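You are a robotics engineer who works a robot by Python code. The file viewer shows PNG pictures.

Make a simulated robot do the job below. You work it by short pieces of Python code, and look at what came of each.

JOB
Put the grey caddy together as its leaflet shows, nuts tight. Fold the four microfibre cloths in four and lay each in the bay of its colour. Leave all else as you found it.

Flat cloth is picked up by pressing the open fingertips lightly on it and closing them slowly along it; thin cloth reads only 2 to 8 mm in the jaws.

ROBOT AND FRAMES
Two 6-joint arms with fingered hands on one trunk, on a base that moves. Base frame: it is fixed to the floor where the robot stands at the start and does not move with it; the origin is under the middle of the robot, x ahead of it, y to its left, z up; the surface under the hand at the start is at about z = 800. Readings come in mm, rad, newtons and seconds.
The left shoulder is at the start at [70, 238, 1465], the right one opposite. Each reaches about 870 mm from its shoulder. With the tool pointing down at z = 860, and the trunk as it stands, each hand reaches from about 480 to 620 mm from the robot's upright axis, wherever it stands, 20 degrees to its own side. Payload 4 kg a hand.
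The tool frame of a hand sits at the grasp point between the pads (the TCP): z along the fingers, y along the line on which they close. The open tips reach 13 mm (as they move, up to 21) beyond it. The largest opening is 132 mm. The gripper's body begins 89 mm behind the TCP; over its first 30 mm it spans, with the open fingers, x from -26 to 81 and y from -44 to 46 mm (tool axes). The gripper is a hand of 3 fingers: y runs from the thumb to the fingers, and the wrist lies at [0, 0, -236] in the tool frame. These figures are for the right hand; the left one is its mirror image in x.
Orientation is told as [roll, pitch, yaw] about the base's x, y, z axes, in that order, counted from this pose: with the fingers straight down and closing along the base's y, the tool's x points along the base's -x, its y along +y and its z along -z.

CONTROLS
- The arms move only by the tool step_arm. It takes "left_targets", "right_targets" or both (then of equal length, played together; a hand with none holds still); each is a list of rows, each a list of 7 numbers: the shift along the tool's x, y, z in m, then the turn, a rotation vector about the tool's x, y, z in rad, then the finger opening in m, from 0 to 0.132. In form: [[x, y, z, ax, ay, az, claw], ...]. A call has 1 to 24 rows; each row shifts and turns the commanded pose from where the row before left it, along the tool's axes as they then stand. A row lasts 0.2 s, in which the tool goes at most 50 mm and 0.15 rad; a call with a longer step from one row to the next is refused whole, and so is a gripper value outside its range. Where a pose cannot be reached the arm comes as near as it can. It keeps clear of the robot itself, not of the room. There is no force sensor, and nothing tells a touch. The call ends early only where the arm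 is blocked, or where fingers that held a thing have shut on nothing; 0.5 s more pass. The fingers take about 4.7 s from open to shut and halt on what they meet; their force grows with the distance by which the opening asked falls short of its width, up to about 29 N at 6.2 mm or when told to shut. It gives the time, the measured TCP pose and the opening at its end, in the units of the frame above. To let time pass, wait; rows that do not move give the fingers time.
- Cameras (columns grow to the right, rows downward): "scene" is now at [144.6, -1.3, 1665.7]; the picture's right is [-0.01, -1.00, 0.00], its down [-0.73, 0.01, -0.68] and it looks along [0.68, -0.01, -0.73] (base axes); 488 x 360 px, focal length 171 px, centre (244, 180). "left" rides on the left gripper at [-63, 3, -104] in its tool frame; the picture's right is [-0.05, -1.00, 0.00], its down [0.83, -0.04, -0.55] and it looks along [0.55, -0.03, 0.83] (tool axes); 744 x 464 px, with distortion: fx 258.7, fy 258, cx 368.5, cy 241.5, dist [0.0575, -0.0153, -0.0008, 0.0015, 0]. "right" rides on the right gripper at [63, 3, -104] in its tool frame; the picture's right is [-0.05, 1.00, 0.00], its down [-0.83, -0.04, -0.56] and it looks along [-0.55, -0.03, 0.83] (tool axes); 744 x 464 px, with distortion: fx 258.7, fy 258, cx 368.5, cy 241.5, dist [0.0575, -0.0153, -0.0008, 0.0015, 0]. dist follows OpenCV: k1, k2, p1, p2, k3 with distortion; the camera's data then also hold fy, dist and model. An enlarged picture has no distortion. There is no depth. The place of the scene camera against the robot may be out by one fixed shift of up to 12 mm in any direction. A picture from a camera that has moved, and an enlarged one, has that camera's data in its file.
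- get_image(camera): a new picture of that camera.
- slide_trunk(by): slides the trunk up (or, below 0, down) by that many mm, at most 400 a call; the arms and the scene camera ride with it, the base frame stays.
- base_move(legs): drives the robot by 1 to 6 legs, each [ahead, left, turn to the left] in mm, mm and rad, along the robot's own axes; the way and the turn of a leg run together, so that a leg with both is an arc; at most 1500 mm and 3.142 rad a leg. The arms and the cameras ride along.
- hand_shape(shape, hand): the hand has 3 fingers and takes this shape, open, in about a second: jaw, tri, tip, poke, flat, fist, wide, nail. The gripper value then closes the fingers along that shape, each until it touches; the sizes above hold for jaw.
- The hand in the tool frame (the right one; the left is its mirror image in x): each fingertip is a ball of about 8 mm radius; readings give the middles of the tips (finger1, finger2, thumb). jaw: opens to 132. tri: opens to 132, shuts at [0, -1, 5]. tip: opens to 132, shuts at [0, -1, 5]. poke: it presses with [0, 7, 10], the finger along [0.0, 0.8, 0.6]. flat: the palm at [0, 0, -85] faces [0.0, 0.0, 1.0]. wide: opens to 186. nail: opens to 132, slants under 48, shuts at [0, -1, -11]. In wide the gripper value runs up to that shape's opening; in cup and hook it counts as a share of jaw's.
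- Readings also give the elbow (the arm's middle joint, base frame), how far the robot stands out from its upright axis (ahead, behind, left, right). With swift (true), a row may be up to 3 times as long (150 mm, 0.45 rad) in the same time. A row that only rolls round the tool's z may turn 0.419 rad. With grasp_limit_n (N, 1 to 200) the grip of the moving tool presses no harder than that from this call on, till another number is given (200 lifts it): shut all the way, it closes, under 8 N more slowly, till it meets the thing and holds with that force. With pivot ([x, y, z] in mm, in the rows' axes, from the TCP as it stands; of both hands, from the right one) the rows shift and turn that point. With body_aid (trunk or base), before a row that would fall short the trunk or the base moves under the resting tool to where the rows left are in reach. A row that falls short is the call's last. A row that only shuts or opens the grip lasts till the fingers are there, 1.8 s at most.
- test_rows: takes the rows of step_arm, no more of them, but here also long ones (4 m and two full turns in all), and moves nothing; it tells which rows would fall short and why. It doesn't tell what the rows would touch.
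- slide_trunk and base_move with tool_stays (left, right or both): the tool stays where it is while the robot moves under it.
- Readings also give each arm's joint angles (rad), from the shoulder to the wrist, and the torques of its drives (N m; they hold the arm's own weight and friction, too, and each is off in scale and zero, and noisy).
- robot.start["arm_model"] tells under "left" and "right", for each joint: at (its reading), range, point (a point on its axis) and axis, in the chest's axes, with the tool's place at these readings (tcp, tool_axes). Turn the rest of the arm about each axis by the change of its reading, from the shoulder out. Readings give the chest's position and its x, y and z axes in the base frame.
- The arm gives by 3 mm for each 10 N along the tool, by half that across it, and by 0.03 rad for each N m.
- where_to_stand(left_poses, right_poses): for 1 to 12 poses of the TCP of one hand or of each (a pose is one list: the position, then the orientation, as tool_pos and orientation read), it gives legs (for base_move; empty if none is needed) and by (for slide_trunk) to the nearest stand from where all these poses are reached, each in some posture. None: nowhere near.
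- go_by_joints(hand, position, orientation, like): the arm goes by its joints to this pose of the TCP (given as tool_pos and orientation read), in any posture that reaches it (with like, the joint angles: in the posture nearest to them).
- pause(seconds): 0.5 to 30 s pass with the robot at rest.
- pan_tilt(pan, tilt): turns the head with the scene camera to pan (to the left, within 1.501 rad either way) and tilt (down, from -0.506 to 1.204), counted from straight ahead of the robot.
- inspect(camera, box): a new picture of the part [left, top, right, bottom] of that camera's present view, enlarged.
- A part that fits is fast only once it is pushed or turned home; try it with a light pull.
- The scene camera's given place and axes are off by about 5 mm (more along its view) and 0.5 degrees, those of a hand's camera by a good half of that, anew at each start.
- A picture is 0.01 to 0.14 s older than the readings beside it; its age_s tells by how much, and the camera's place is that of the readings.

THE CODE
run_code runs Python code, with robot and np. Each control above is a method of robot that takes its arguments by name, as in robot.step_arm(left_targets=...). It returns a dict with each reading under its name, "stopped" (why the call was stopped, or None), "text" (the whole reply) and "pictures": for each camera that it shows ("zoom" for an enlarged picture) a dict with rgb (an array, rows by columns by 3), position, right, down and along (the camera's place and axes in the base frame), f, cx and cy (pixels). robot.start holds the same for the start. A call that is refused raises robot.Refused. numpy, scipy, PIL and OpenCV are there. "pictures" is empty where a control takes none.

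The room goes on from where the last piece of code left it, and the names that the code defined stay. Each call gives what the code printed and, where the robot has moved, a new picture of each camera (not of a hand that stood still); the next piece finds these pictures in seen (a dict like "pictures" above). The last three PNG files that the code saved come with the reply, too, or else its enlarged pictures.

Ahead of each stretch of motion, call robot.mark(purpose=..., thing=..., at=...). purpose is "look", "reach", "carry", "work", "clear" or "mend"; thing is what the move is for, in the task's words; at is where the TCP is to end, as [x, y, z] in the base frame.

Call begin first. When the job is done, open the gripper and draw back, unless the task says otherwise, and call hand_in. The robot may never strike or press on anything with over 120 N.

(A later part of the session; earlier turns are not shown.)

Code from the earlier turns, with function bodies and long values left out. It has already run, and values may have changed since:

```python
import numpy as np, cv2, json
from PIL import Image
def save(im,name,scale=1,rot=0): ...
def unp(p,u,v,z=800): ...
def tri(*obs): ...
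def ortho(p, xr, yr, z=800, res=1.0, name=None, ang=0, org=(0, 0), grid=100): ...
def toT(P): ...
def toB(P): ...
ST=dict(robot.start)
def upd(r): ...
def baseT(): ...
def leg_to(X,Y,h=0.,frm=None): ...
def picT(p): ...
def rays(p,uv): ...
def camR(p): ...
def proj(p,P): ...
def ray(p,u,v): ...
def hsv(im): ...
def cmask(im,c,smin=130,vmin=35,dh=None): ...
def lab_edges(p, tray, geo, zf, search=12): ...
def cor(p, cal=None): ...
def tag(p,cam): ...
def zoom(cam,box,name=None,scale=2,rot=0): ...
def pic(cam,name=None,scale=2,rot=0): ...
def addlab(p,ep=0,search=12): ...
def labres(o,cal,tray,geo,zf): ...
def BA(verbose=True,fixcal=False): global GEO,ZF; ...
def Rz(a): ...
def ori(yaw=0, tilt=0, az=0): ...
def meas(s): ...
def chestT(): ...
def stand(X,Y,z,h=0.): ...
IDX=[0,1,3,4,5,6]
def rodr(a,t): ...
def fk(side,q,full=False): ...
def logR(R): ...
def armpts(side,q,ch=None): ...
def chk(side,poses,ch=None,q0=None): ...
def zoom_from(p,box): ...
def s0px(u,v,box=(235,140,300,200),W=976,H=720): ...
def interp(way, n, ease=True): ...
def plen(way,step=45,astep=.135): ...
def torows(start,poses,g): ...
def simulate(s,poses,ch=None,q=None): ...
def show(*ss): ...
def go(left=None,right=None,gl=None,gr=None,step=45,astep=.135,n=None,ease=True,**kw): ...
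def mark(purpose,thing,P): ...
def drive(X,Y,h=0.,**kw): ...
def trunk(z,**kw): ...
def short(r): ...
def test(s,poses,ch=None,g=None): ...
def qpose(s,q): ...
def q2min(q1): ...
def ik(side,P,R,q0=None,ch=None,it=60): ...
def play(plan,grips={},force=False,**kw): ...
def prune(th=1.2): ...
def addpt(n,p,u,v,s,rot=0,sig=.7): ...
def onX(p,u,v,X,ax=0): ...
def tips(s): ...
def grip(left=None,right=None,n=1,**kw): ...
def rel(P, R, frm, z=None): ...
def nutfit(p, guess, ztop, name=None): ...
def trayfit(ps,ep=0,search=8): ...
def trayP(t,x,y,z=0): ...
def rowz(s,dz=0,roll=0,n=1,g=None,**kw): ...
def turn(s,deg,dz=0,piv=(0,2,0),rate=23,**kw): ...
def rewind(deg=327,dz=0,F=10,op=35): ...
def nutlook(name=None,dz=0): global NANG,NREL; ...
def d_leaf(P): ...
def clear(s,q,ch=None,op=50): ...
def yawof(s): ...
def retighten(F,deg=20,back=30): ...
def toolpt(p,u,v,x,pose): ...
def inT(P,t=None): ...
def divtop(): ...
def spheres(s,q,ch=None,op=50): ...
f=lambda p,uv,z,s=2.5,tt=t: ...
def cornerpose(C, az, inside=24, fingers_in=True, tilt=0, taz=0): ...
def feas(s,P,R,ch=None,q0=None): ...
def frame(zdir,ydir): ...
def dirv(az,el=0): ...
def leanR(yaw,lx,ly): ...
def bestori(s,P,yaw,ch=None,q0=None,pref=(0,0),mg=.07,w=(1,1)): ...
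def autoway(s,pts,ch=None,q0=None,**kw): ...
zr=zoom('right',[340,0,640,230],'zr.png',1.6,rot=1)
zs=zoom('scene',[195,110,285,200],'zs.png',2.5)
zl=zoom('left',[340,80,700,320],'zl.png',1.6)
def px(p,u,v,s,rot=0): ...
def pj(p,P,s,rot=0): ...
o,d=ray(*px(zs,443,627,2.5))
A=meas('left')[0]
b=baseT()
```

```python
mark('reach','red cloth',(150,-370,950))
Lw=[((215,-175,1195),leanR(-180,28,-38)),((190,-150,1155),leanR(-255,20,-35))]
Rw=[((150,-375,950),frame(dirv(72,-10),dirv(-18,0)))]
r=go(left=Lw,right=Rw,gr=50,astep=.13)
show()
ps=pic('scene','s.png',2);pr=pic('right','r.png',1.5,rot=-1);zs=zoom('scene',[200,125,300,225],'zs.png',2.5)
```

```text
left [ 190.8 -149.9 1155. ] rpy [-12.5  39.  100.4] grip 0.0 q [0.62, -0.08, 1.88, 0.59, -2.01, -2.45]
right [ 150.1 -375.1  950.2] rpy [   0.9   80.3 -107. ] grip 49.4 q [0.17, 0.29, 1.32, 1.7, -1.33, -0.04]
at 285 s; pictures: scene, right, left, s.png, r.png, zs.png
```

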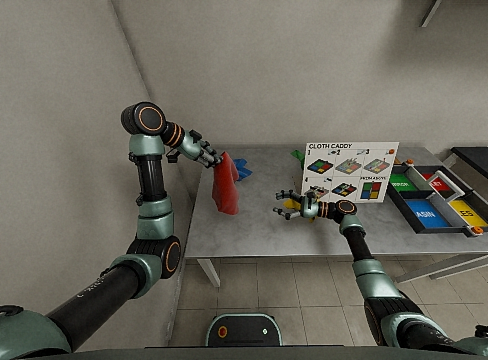

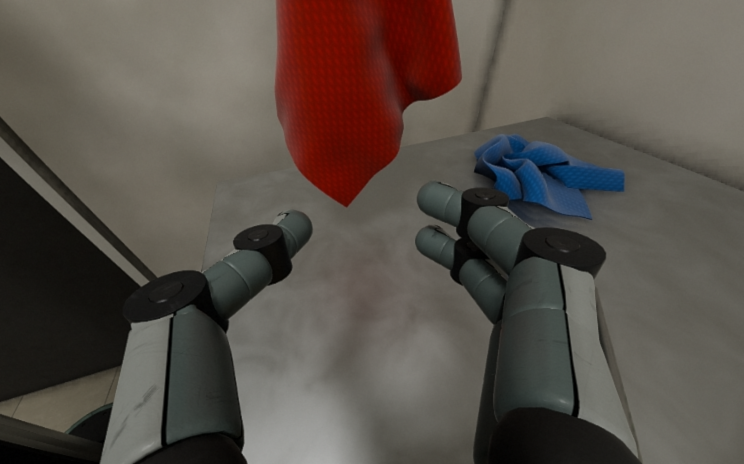

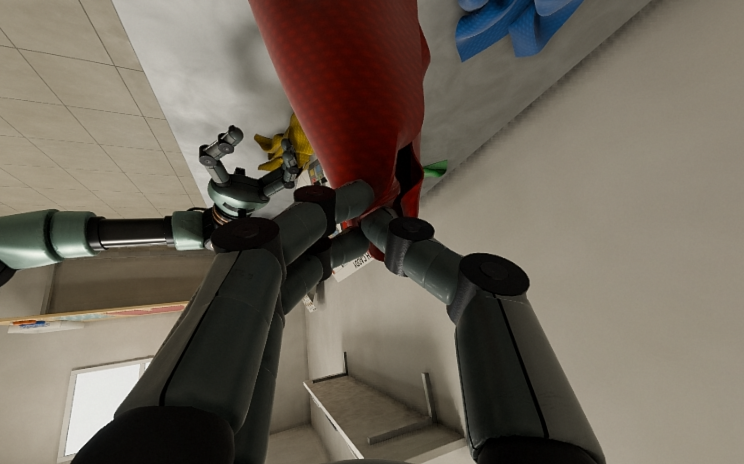

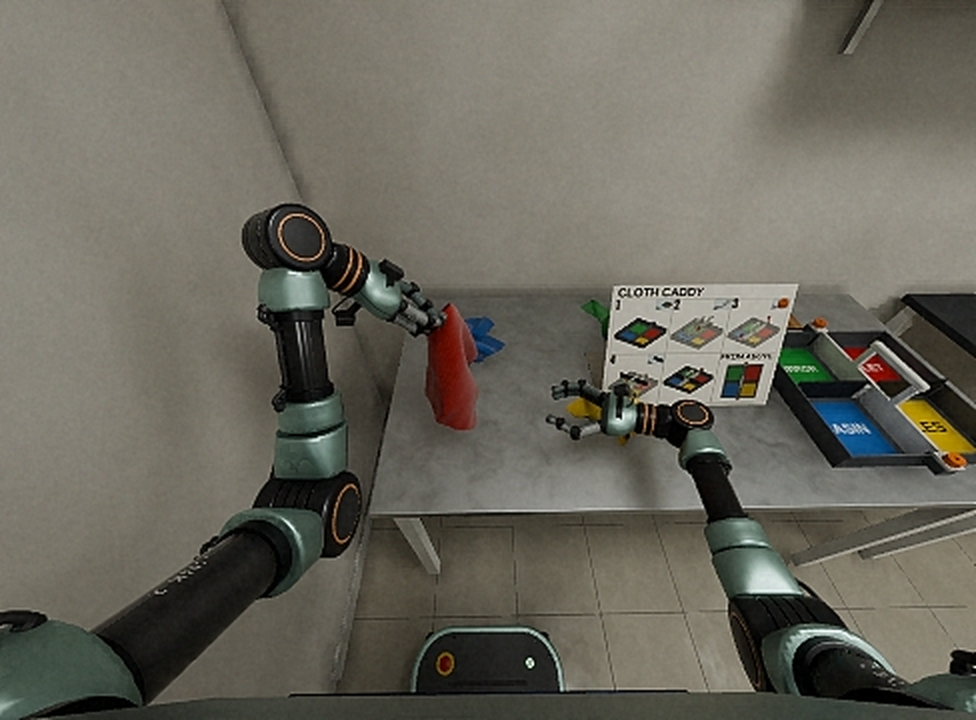

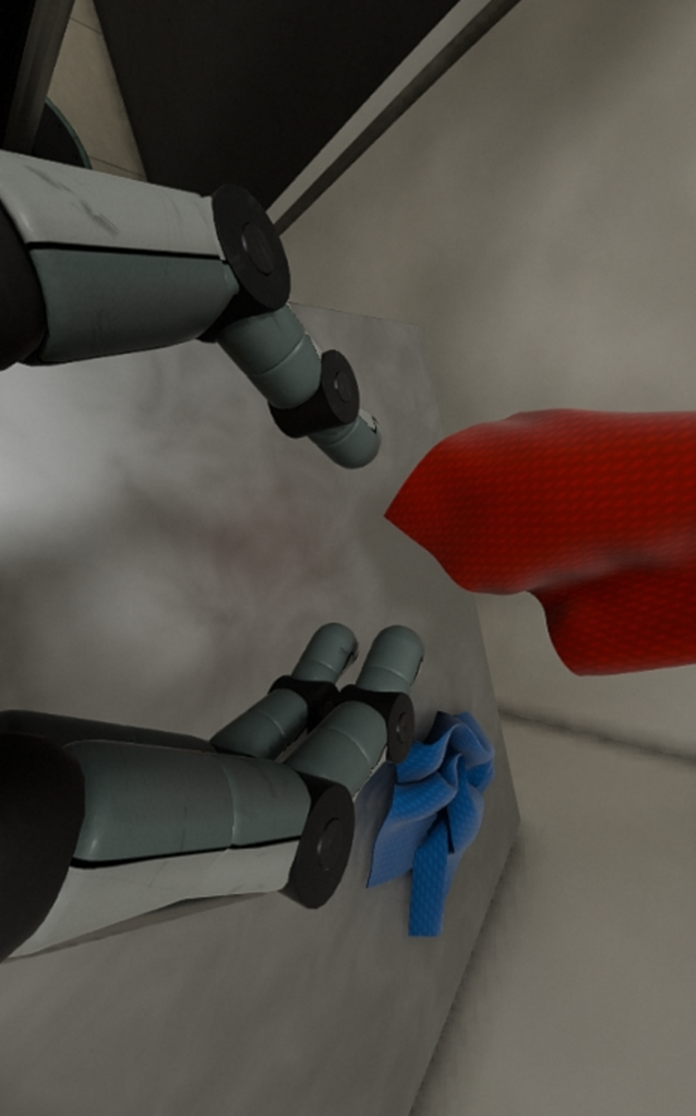

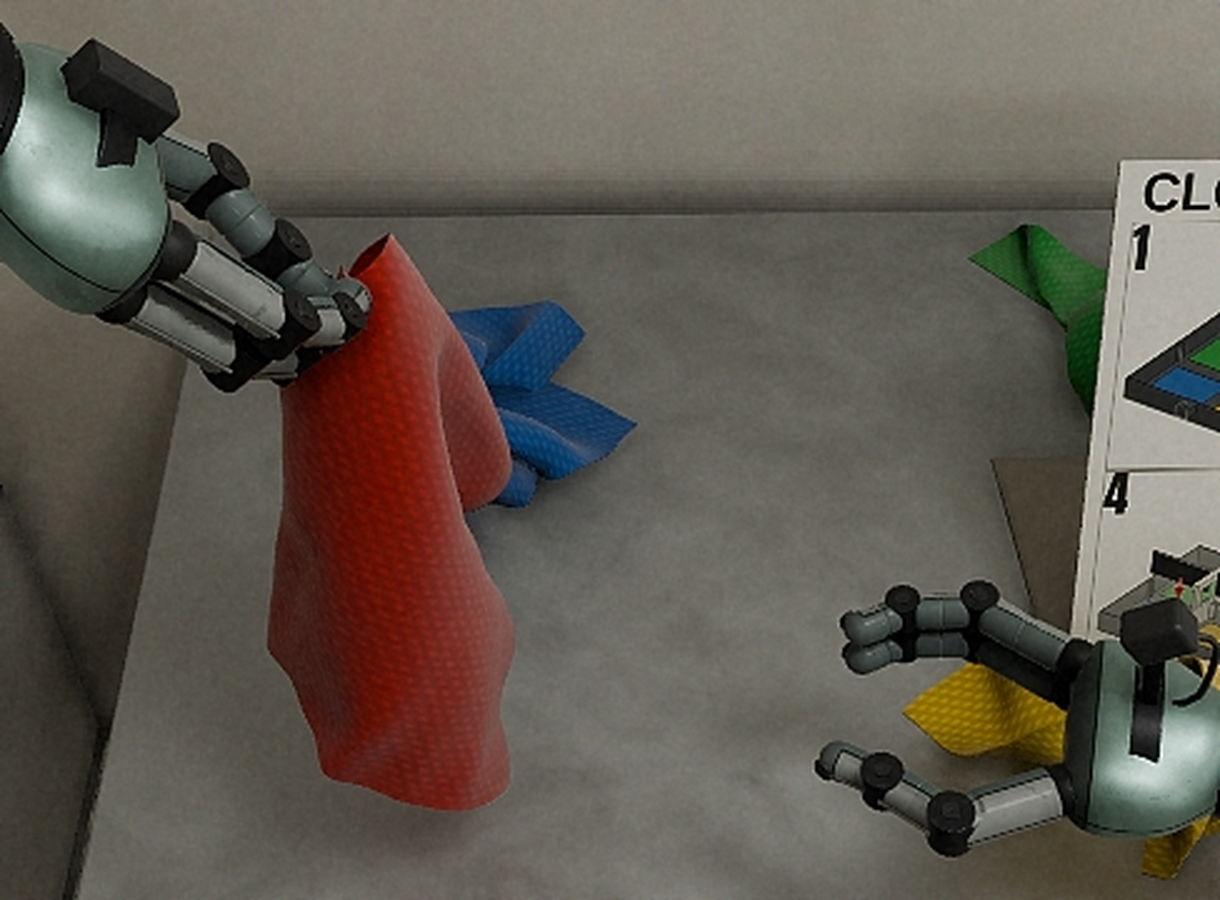

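```python
zr=zoom('right',[230,0,530,220],'zr.png',1.6)
zl=zoom('left',[230,0,530,290],'zl.png',1.6)
print(tips('left').round())
print('B?',tri(px(zs,325,775,2.5),px(pr,346,206,1)))
print('farfold?',tri(px(zs,505,495,2.5),px(pr,460,82,1)))
```

```text
[[ 186. -147. 1142.]
 [ 188. -162. 1159.]
 [ 197. -150. 1154.]]
B? (array([ 200.8, -114.8,  785.7]), [13.1, 13.1])
farfold? (array([ 286.1, -217.5,  953.7]), [10.6, 10.6])
at 289 s; pictures: zr.png, zl.png
```

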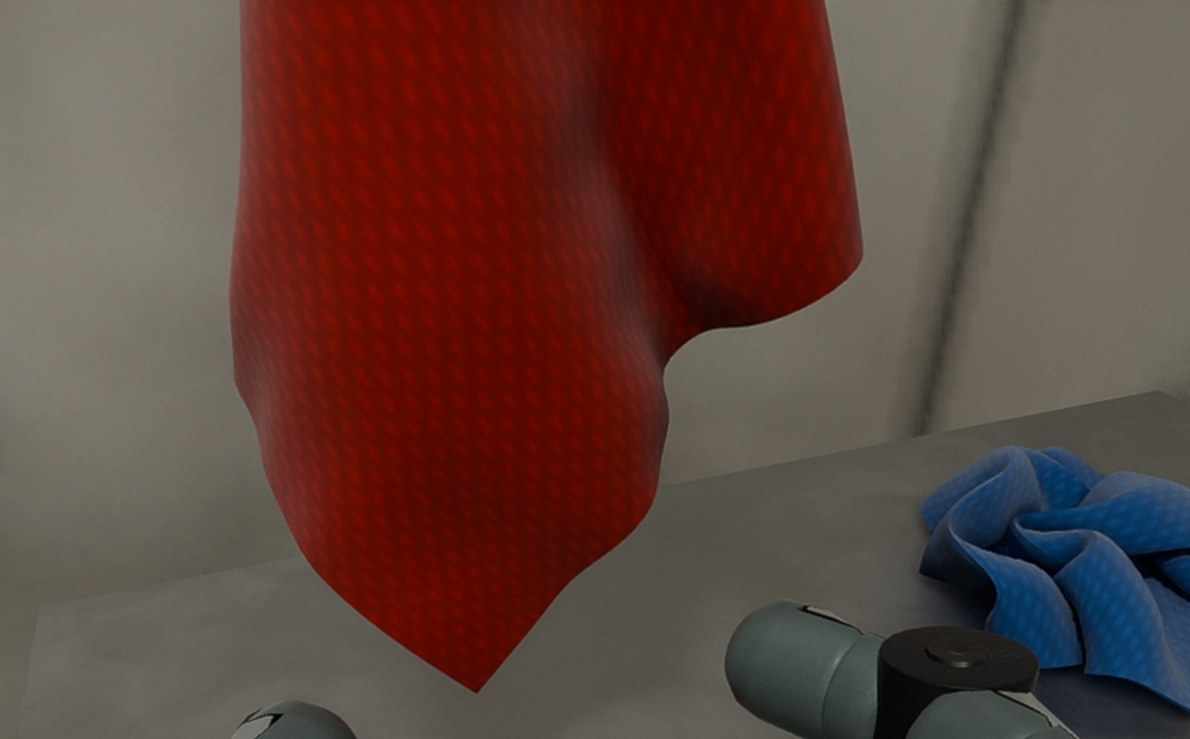

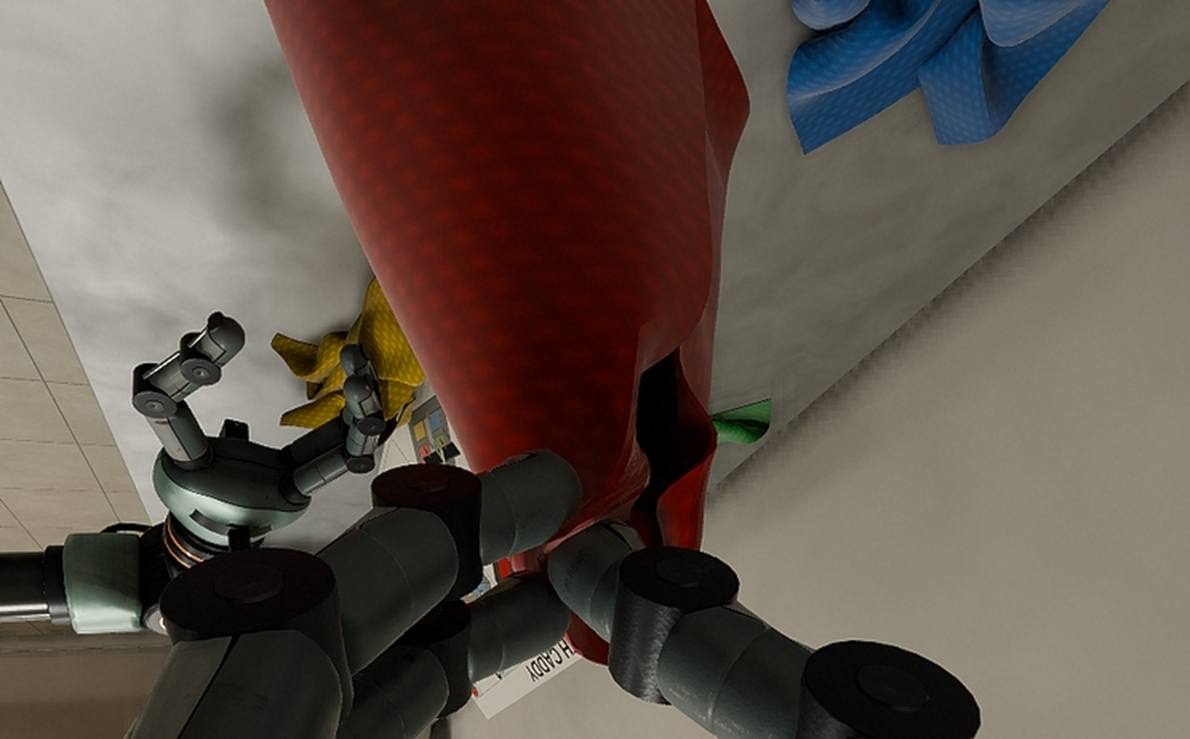

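```python
PL,RL=meas('left')
for P,dy in [((130,-80,1155),-25),((130,-80,1155),-20),((150,-80,1160),-25),((120,-100,1160),-25)]:
    R=Rz(np.radians(dy))@RL;m,q=feas('left',P,R,None,ST['left_joint angles']);print(P,dy,round(m,2),np.round(q[IDX],2),armpts('left',q,None).round().tolist() if hasattr(armpts('left',q,None),'round') else [a.round() for a in armpts('left',q,None)])
for P,az,el in [((185,-180,965),105,-15),((185,-180,965),115,-15),((185,-180,965),115,-30),((205,-280,990),100,-15),((195,-300,975),95,-15)]:
    R=frame(dirv(az,el),dirv(az-90,0));m,q=feas('right',P,R);print('R',P,az,el,round(m,2),np.round(q[IDX],2),clear('right',q))
```

```text
(130, -80, 1155) -25 -0.34 [ 0.6  0.3  1.8  1.2 -2.  -2.6] [[-311.0, 7.0, 1341.0], [-105.0, 91.0, 1109.0], [117.0, 74.0, 1335.0], [146.0, -88.0, 1166.0]]
(130, -80, 1155) -20 -0.19 [ 0.6  0.3  1.9  1.2 -2.  -2.5] [[-311.0, 7.0, 1341.0], [-112.0, 95.0, 1104.0], [104.0, 72.0, 1334.0], [139.0, -85.0, 1161.0]]
(150, -80, 1160) -25 -0.36 [ 0.7  0.2  1.8  1.1 -2.  -2.7] [[-311.0, 7.0, 1341.0], [-90.0, 84.0, 1119.0], [137.0, 74.0, 1340.0], [167.0, -88.0, 1171.0]]
(120, -100, 1160) -25 -0.47 [ 0.6  0.2  1.9  1.1 -2.  -2.6] [[-311.0, 7.0, 1341.0], [-103.0, 72.0, 1104.0], [107.0, 55.0, 1340.0], [141.0, -112.0, 1176.0]]
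R (185, -180, 965) 105 -15 -0.08 [ 1.  -0.1  0.1  1.2 -1.6 -0.5] leaflet 121 (fore0) wall 418 (fore0)
R (185, -180, 965) 115 -15 -0.38 [ 1.1 -0.1  0.1  1.1 -1.7 -0.5] leaflet 126 (fore0) wall 410 (fore0)
R (185, -180, 965) 115 -30 -0.12 [ 1.1 -0.2  0.1  0.9 -1.6 -0.5] leaflet 150 (fore0) wall 394 (fore0)
R (205, -280, 990) 100 -15 0.28 [ 0.9  0.1  0.5  1.3 -1.7 -0.3] leaflet 75 (fore0) wall 410 (fore0)
R (195, -300, 975) 95 -15 0.31 [ 0.7  0.1  0.7  1.4 -1.7 -0.2] leaflet 92 (fore0) wall 438 (finger)
at 289 s; pictures: none, as the robot has not moved
```

```python
res=[]
qL=ST['left_joint angles'];qR=ST['right_joint angles']
for X in (70,100,130):
  for Y in (-130,-170,-210):
    for Z in (1130,1155):
      for yaw in (-262,-275):
        P=np.array([X,Y,Z])
        try: R,l,q=bestori('left',P,yaw,None,qL,pref=(20,-35),mg=.03)
        except Exception: continue
        off=Rz(np.radians(yaw+255))@np.array([75,-42,-183]);G=P+off
        best=None
        for az in (120,115,110,105,100,95,90):
            for el in (-15,-25):
                m,q2=feas('right',G,frame(dirv(az,el),dirv(az-90,0)),None,qR)
                if m>.06 and best is None: best=(az,el,round(m,2))
        print(P,yaw,np.round(l),round(q[6],2),G.round(),best)
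```

```text
[  70 -130 1130] -262 [ 20. -40.] -2.37 [ 139. -181.  947.] (115, -25, 0.12)
[  70 -130 1130] -275 [ 20. -40.] -2.6 [ 126. -195.  947.] (120, -25, 0.14)
[  70 -130 1155] -262 [ 25. -40.] -2.35 [ 139. -181.  972.] (120, -25, 0.13)
[  70 -130 1155] -275 [ 25. -40.] -2.57 [ 126. -195.  972.] (120, -25, 0.11)
[  70 -170 1130] -262 [ 25. -45.] -2.53 [ 139. -221.  947.] (120, -25, 0.21)
[  70 -170 1130] -275 [ 25. -45.] -2.76 [ 126. -235.  947.] (120, -25, 0.11)
[  70 -170 1155] -262 [ 20. -50.] -2.34 [ 139. -221.  972.] (120, -25, 0.11)
[  70 -170 1155] -275 [ 20. -50.] -2.57 [ 126. -235.  972.] (120, -15, 0.1)
[  70 -210 1130] -262 [ 10. -55.] -2.39 [ 139. -261.  947.] (120, -25, 0.14)
[  70 -210 1130] -275 [ 10. -55.] -2.62 [ 126. -275.  947.] (115, -15, 0.11)
[  70 -210 1155] -262 [ 20. -60.] -2.43 [ 139. -261.  972.] (115, -15, 0.1)
[  70 -210 1155] -275 [ 20. -60.] -2.66 [ 126. -275.  972.] (110, -15, 0.1)
[ 100 -130 1130] -262 [ 20. -40.] -2.42 [ 169. -181.  947.] (110, -25, 0.17)
[ 100 -130 1130] -275 [ 20. -40.] -2.65 [ 156. -195.  947.] (110, -25, 0.15)
[ 100 -130 1155] -262 [ 25. -40.] -2.4 [ 169. -181.  972.] (110, -25, 0.14)
[ 100 -130 1155] -275 [ 25. -40.] -2.62 [ 156. -195.  972.] (115, -25, 0.16)
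[ 100 -170 1130] -262 [ 20. -45.] -2.48 [ 169. -221.  947.] (110, -25, 0.22)
[ 100 -170 1130] -275 [ 20. -45.] -2.71 [ 156. -235.  947.] (115, -25, 0.24)
[ 100 -170 1155] -262 [ 25. -45.] -2.48 [ 169. -221.  972.] (115, -25, 0.22)
[ 100 -170 1155] -275 [ 25. -45.] -2.7 [ 156. -235.  972.] (115, -25, 0.15)
[ 100 -210 1130] -262 [ 15. -55.] -2.47 [ 169. -261.  947.] (110, -25, 0.24)
[ 100 -210 1130] -275 [ 15. -55.] -2.69 [ 156. -275.  947.] (115, -25, 0.18)
[ 100 -210 1155] -262 [ 15. -55.] -2.4 [ 169. -261.  972.] (115, -25, 0.18)
[ 100 -210 1155] -275 [ 15. -55.] -2.63 [ 156. -275.  972.] (120, -25, 0.14)
[ 130 -130 1130] -262 [ 20. -40.] -2.47 [ 199. -181.  947.] (100, -25, 0.16)
[ 130 -130 1130] -275 [ 20. -40.] -2.69 [ 186. -195.  947.] (105, -25, 0.19)
[ 130 -130 1155] -262 [ 25. -40.] -2.45 [ 199. -181.  972.] (105, -25, 0.18)
[ 130 -130 1155] -275 [ 25. -40.] -2.67 [ 186. -195.  972.] (110, -25, 0.11)
[ 130 -170 1130] -262 [ 20. -45.] -2.51 [ 199. -221.  947.] (100, -25, 0.22)
[ 130 -170 1130] -275 [ 20. -45.] -2.73 [ 186. -235.  947.] (105, -25, 0.25)
[ 130 -170 1155] -262 [ 20. -45.] -2.45 [ 199. -221.  972.] (105, -25, 0.24)
[ 130 -170 1155] -275 [ 20. -45.] -2.68 [ 186. -235.  972.] (110, -25, 0.26)
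[ 130 -210 1130] -262 [ 15. -50.] -2.5 [ 199. -261.  947.] (100, -25, 0.29)
[ 130 -210 1130] -275 [ 15. -50.] -2.73 [ 186. -275.  947.] (105, -25, 0.28)
[ 130 -210 1155] -262 [ 15. -50.] -2.45 [ 199. -261.  972.] (105, -25, 0.28)
[ 130 -210 1155] -275 [ 15. -50.] -2.67 [ 186. -275.  972.] (110, -25, 0.22)
at 289 s; pictures: none, as the robot has not moved
```

```python
mark('reach','red cloth',(170,-325,995))
r=go(left=[((95,-135,1150),leanR(-275,23,-40))],right=[((170,-325,995),frame(dirv(100,-15),dirv(10,0)))],gr=75,n=7)
show()
pr=pic('right');zs=zoom('scene',[195,130,305,240],'zs.png',2.5);zr=zoom('right',[180,0,560,260],'zr.png',1.6);pl=pic('left')
```

```text
left [  93.8 -135.7 1151.1] rpy [-30.4  36.1  75.2] grip 0.0 q [0.36, 0.05, 2.29, 0.81, -2.0, -2.62]
right [ 169.6 -323.9  995.4] rpy [ -0.   74.6 -79.9] grip 73.9 q [0.63, 0.14, 0.9, 1.4, -1.82, -0.11]
at 292 s; pictures: scene, right, left, zs.png, zr.png
```

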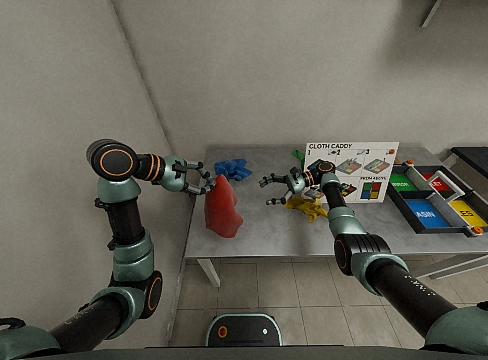

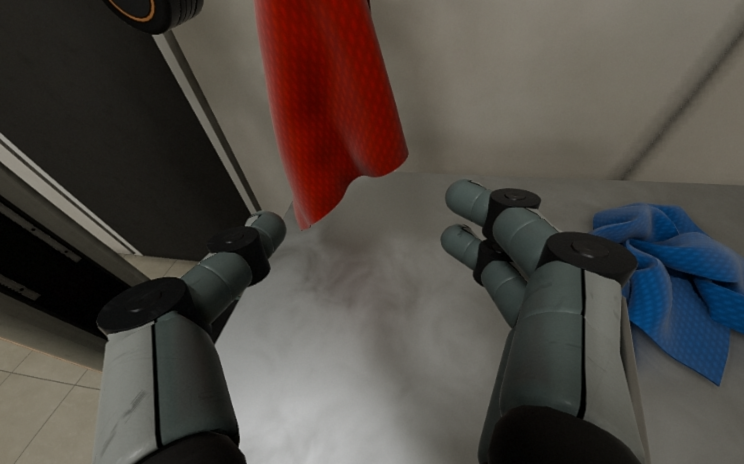

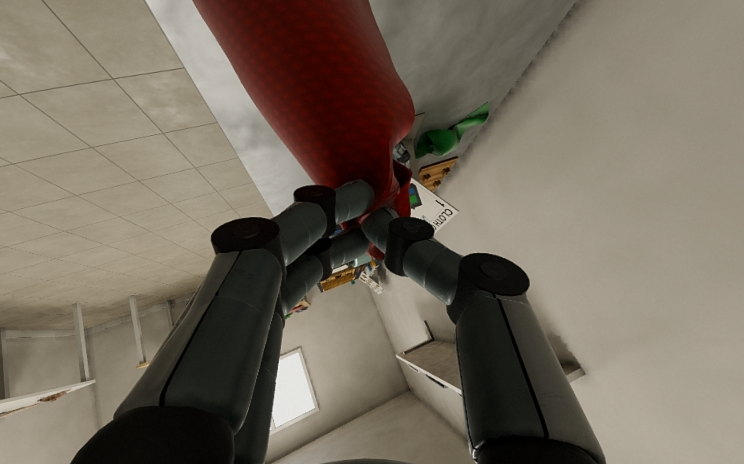

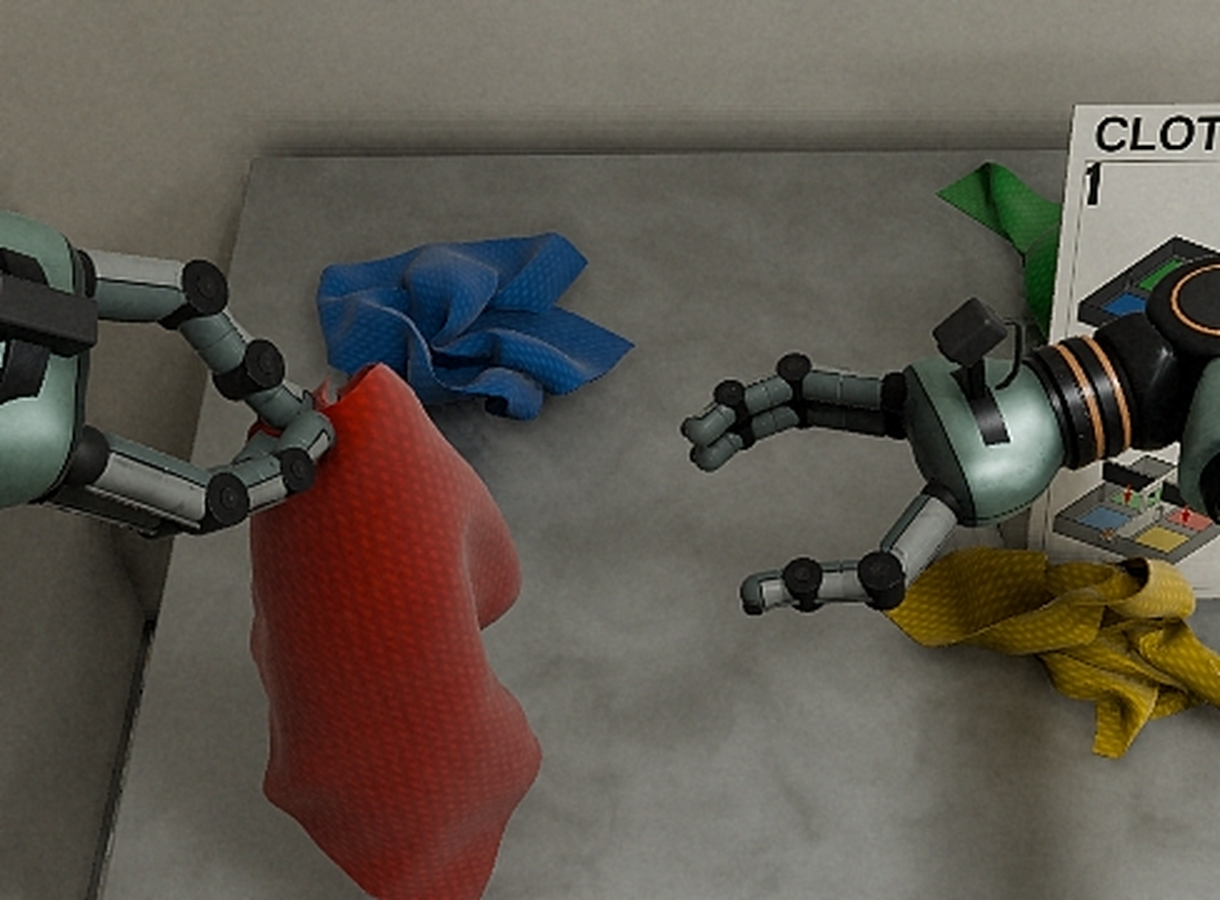

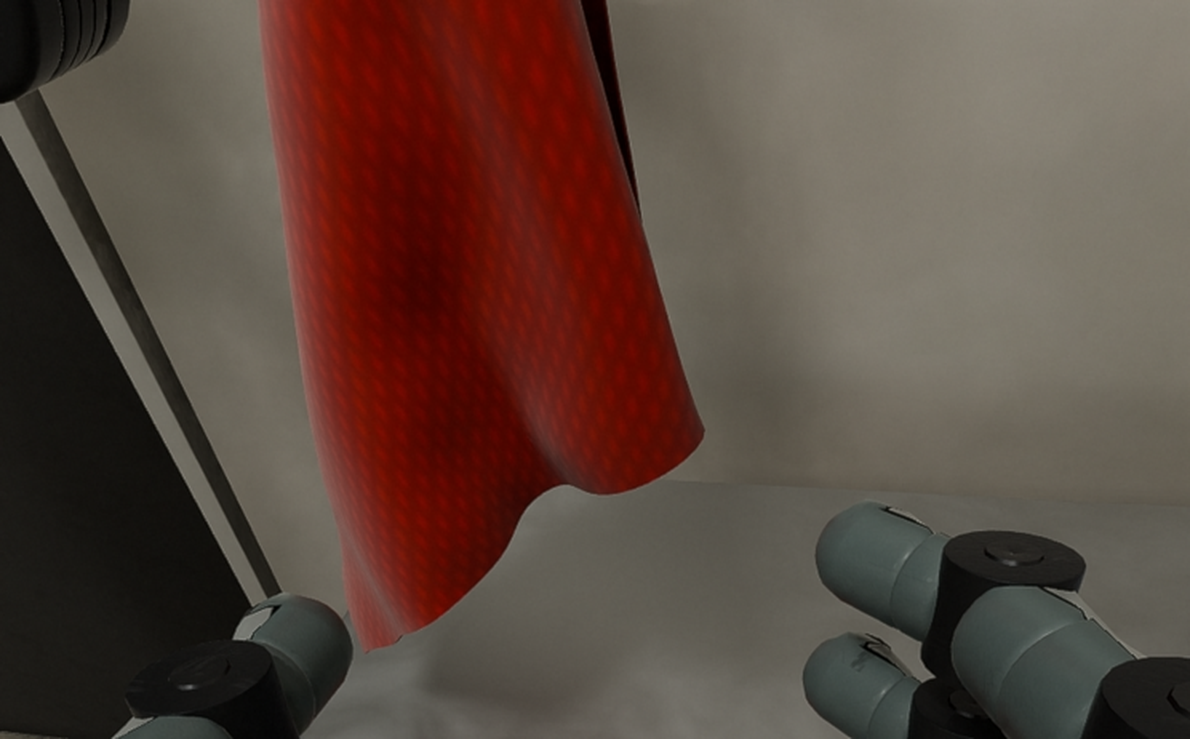

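```python
zs=zoom('scene',[205,180,265,240],'zs.png',2);zr=zoom('right',[280,90,460,240],'zr.png',1.6)
def epi(pa,uv,sa,pb,sb,name,ts):
    im=np.array(Image.open(name).convert('RGB'))
    cols=[(0,255,255),(255,255,0),(0,255,0),(255,0,255),(255,255,255)]
    for k,(u,v) in enumerate(uv):
        o,d=ray(*px(pa,u,v,sa))
        for t in ts:
            w=pj(pb,o+d*t,sb)[0].astype(int);cv2.circle(im,tuple(int(x) for x in w),2,cols[k%5],-1)
            if t%20==0: cv2.putText(im,str(t),(int(w[0])+3,int(w[1])-3),0,.35,cols[k%5],1)
    Image.fromarray(im).save(name)
```

```text
at 296 s; pictures: zs.png, zr.png
```

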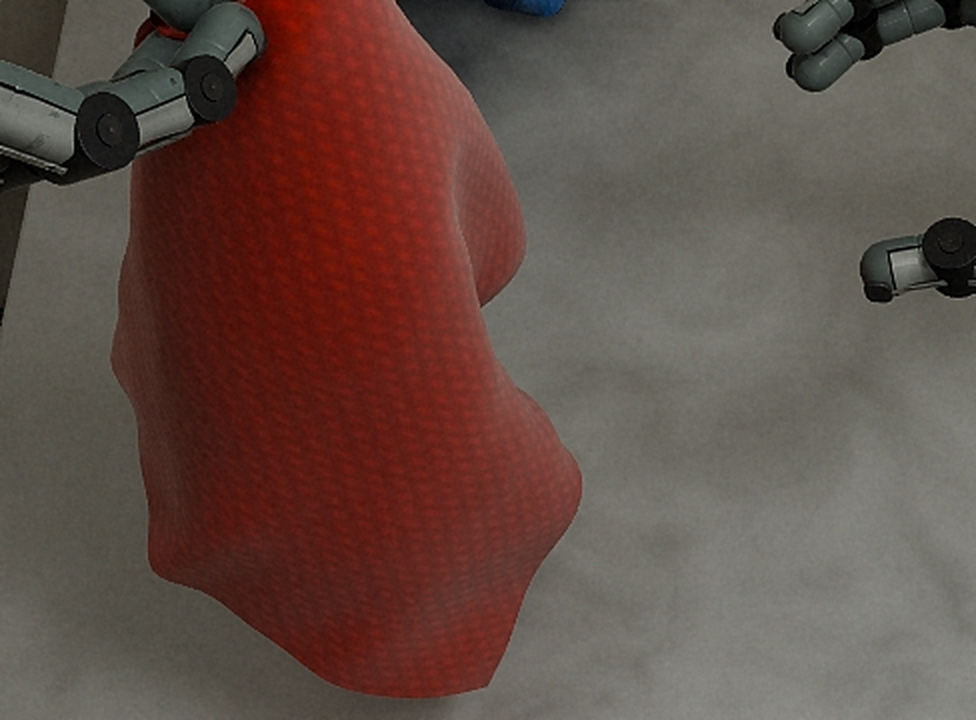

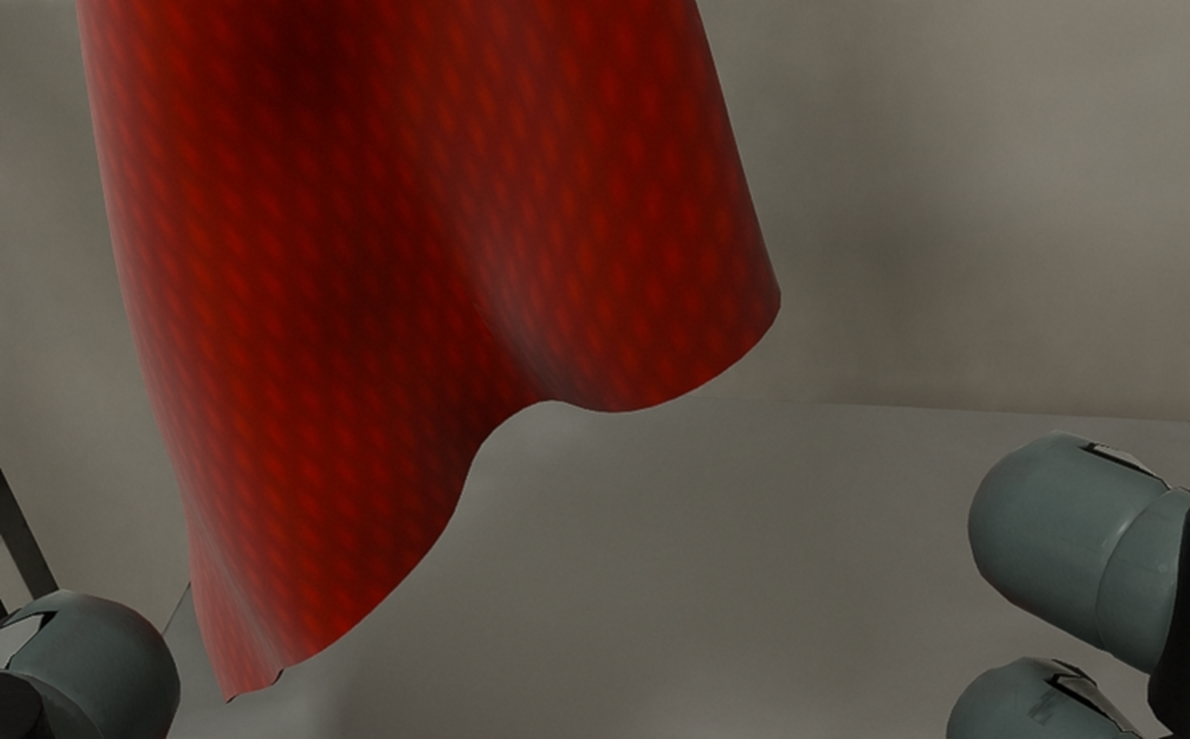

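```python
uv=[(780,298),(700,391),(615,412),(552,401),(450,520)]
epi(zr,uv,1.6,zs,2,'zs.png',range(190,331,10))
for u,v in uv:
    o,d=ray(*px(zr,u,v,1.6));print([(t,(o+d*t).round().tolist()) for t in (220,240,260,280)])
```

```text
[(220, [183.0, -214.0, 970.0]), (240, [183.0, -196.0, 960.0]), (260, [182.0, -179.0, 949.0]), (280, [182.0, -162.0, 939.0])]
[(220, [172.0, -222.0, 957.0]), (240, [170.0, -206.0, 946.0]), (260, [168.0, -189.0, 935.0]), (280, [167.0, -173.0, 924.0])]
[(220, [158.0, -226.0, 955.0]), (240, [155.0, -209.0, 944.0]), (260, [152.0, -193.0, 932.0]), (280, [149.0, -177.0, 921.0])]
[(220, [148.0, -226.0, 957.0]), (240, [144.0, -210.0, 946.0]), (260, [140.0, -194.0, 935.0]), (280, [136.0, -178.0, 923.0])]
[(220, [132.0, -241.0, 943.0]), (240, [127.0, -227.0, 931.0]), (260, [122.0, -212.0, 918.0]), (280, [117.0, -197.0, 906.0])]
at 296 s; pictures: zs.png
```

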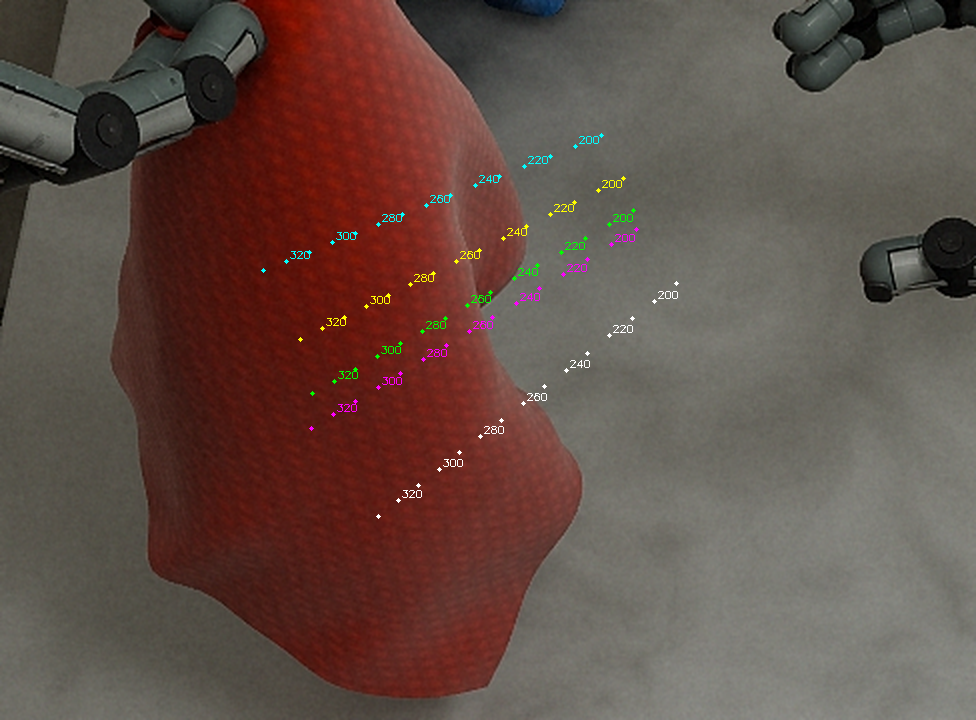

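```python
G=np.array([159,-190,967.]);RG=frame(dirv(114,-22),dirv(24,0))
print(feas('right',G,RG,None,ST['right_joint angles']))
mark('reach','red cloth',G)
r=go(right=[(G-RG[:,2]*60,RG),(G,RG)],gr=58,n=6)
show()
zs=zoom('scene',[205,160,285,240],'zs.png',2);zr=zoom('right',[220,70,520,300],'zr.png',1.6)
```

```text
(0.18656828051001945, array([ 0.9, -0.1,  0. ,  0.3,  1. , -1.7, -0.4]))
left [  94.6 -134.3 1150.8] rpy [-30.3  36.2  75.3] grip 0.0 q [0.36, 0.06, 2.29, 0.81, -2.0, -2.62]
right [ 160.3 -189.8  965.8] rpy [ -0.   68.2 -66.1] grip 57.5 q [0.89, -0.13, 0.41, 1.03, -1.74, -0.36]
at 298 s; pictures: scene, right, zs.png, zr.png
```

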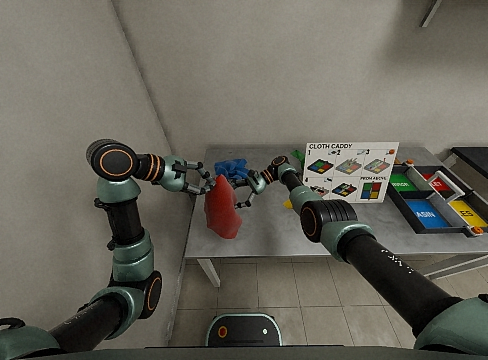

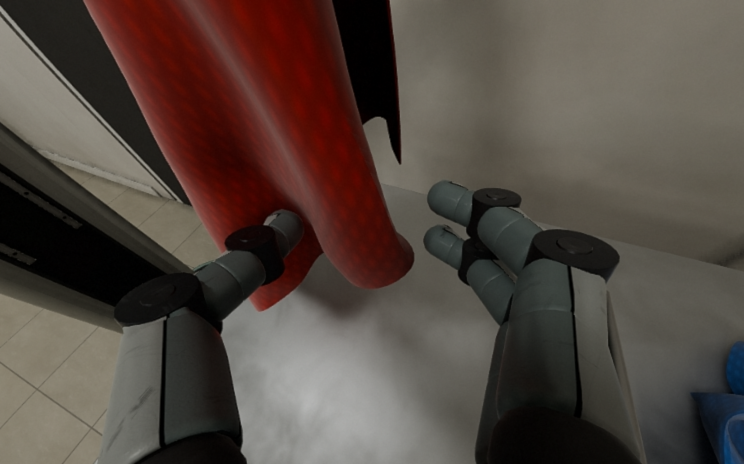

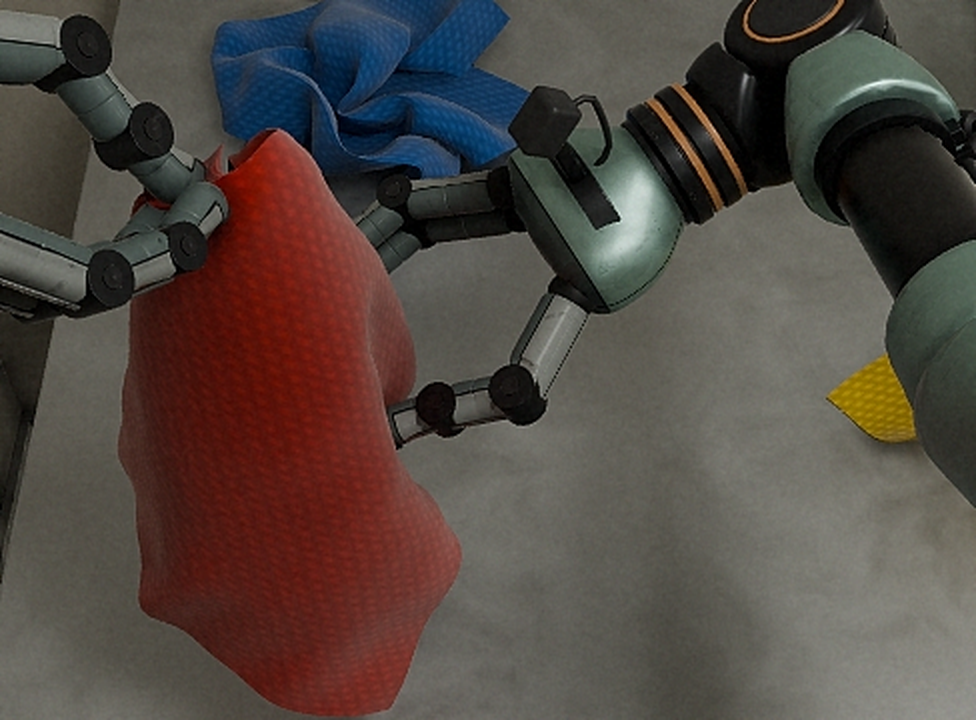

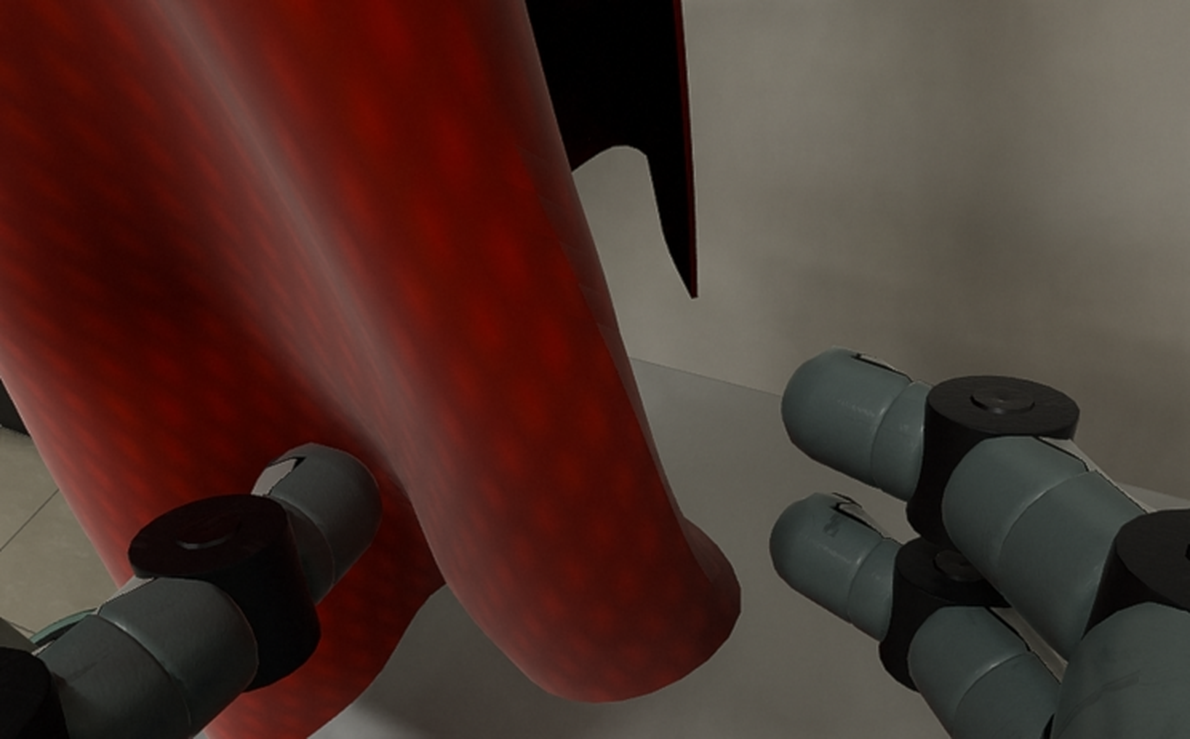

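```python
mark('reach','red cloth',G)
r=grip(right=0,grasp_limit_n=20)
if ST['right_opening']>3 if 'right_opening' in ST else False: r=grip(right=0)
show();print(ST['right_fingertips'],ST['left_fingertips'])
zr=zoom('right',[220,70,520,300],'zr.png',1.6)
```

```text
left [  94.2 -134.4 1151.1] rpy [-30.3  36.2  75.3] grip 0.0 q [0.36, 0.06, 2.29, 0.82, -2.0, -2.62]
right [ 159.  -190.7  967.4] rpy [ -0.   68.2 -66.1] grip 0.0 q [0.87, -0.13, 0.46, 1.03, -1.76, -0.34]
[[12.3, 5.1, 7.5], [-11.5, 4.9, 7.4], [0.2, -7.2, 4.6]] [[-12.4, 5.2, 7.3], [11.2, 6.0, 3.2], [-0.1, -6.0, 3.2]]
at 302 s; pictures: scene, right, zr.png
```

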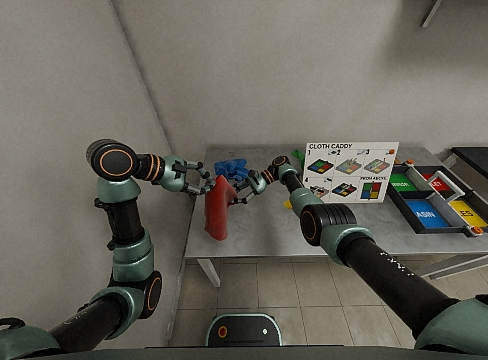

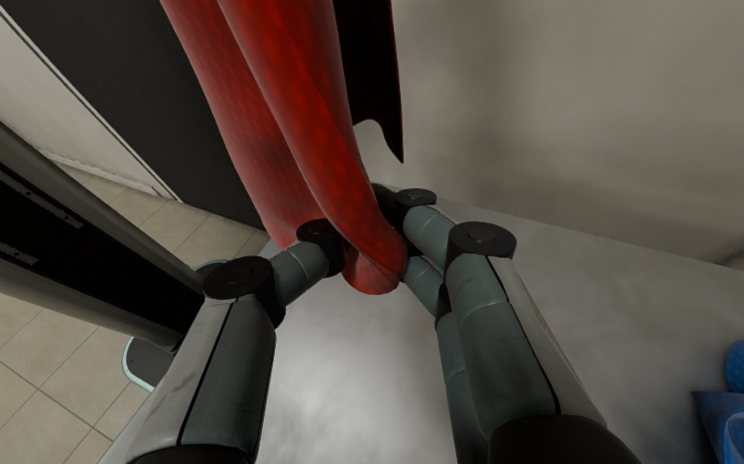

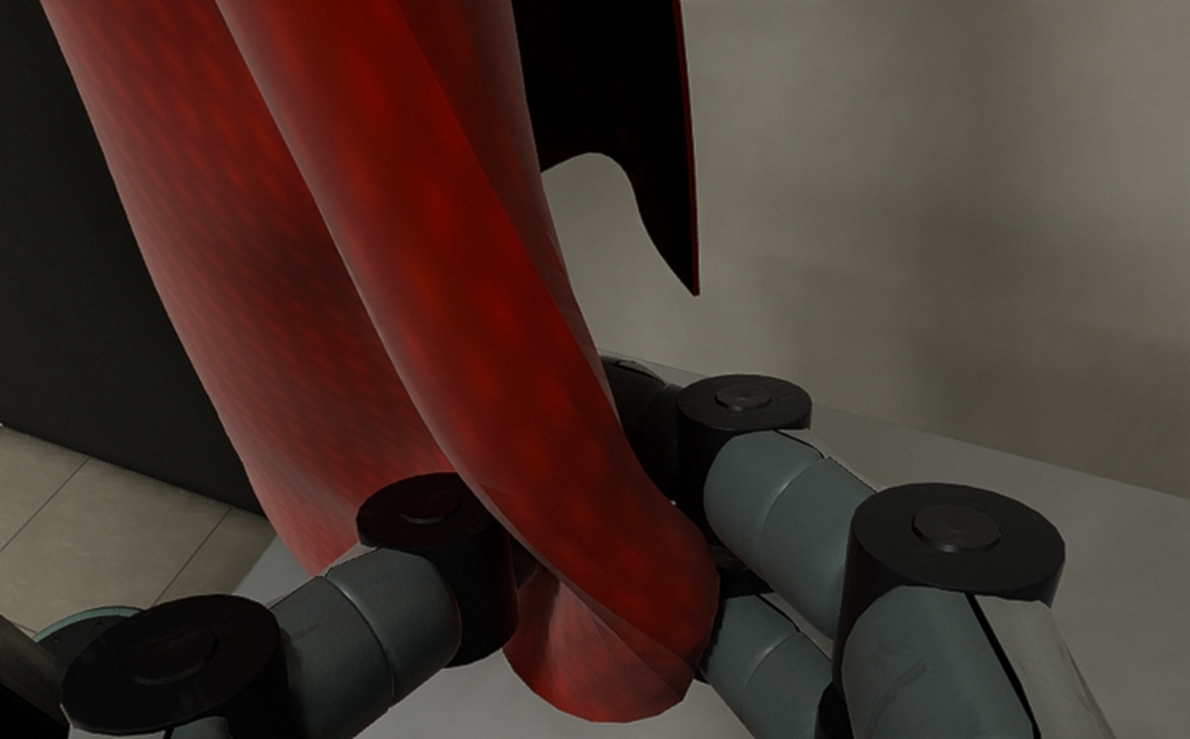

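```python
Lw=autoway('left',[((150,-125,1130),-270,(15,-40)),((210,-130,1075),-265,(10,-40))])
Rw=[((190,-270,1000),frame(dirv(100,-38),dirv(10,0)))]+autoway('right',[((210,-322,1075),-90,(10,35))])
pl_=interp([meas('left')]+Lw,10);pr_=interp([meas('right')]+Rw,10)
print([round(np.linalg.norm(a[0]-b[0])) for a,b in zip(pl_,pr_)])
print(simulate('left',pl_)[:2],simulate('right',pr_)[:2],clear('right',simulate('right',pr_)[2][-1]))
```

```text
l [ 150 -125 1130] -270 (np.float64(15.0), np.float64(-45.0)); l [ 210 -130 1075] -265 (np.float64(10.0), np.float64(-40.0)); 
r [ 210 -322 1075] -90 (np.float64(10.0), np.float64(35.0)); 
[198, 194, 193, 195, 194, 186, 181, 182, 187, 192]
(0.007922916067080007, 0.03365997625100814) (0.04944511868495015, 0.07813884235860846) leaflet 202 (finger) wall 435 (finger)
at 302 s; pictures: none, as the robot has not moved
```

```python
mark('work','red cloth',(210,-322,1075))
r=play({'left':pl_,'right':pr_})
show();print(ST['right_fingertips'],ST['left_fingertips'])
zs=zoom('scene',[185,135,305,255],'zs.png',2.5)
```

```text
left [ 210.2 -131.1 1074.7] rpy [-8.2 40.6 91.6] grip 0.0 q [0.6, 0.05, 1.6, 0.78, -1.88, -2.7]
right [ 209.3 -321.9 1075.4] rpy [ 11.3  34.7 -86.7] grip 0.0 q [0.63, -0.05, 1.59, 0.61, -1.94, 0.32]
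[[12.3, 5.1, 7.5], [-11.5, 4.9, 7.4], [0.2, -7.2, 4.6]] [[-12.4, 5.2, 7.3], [11.2, 6.0, 3.2], [-0.1, -6.0, 3.2]]
at 305 s; pictures: scene, right, left, zs.png
```

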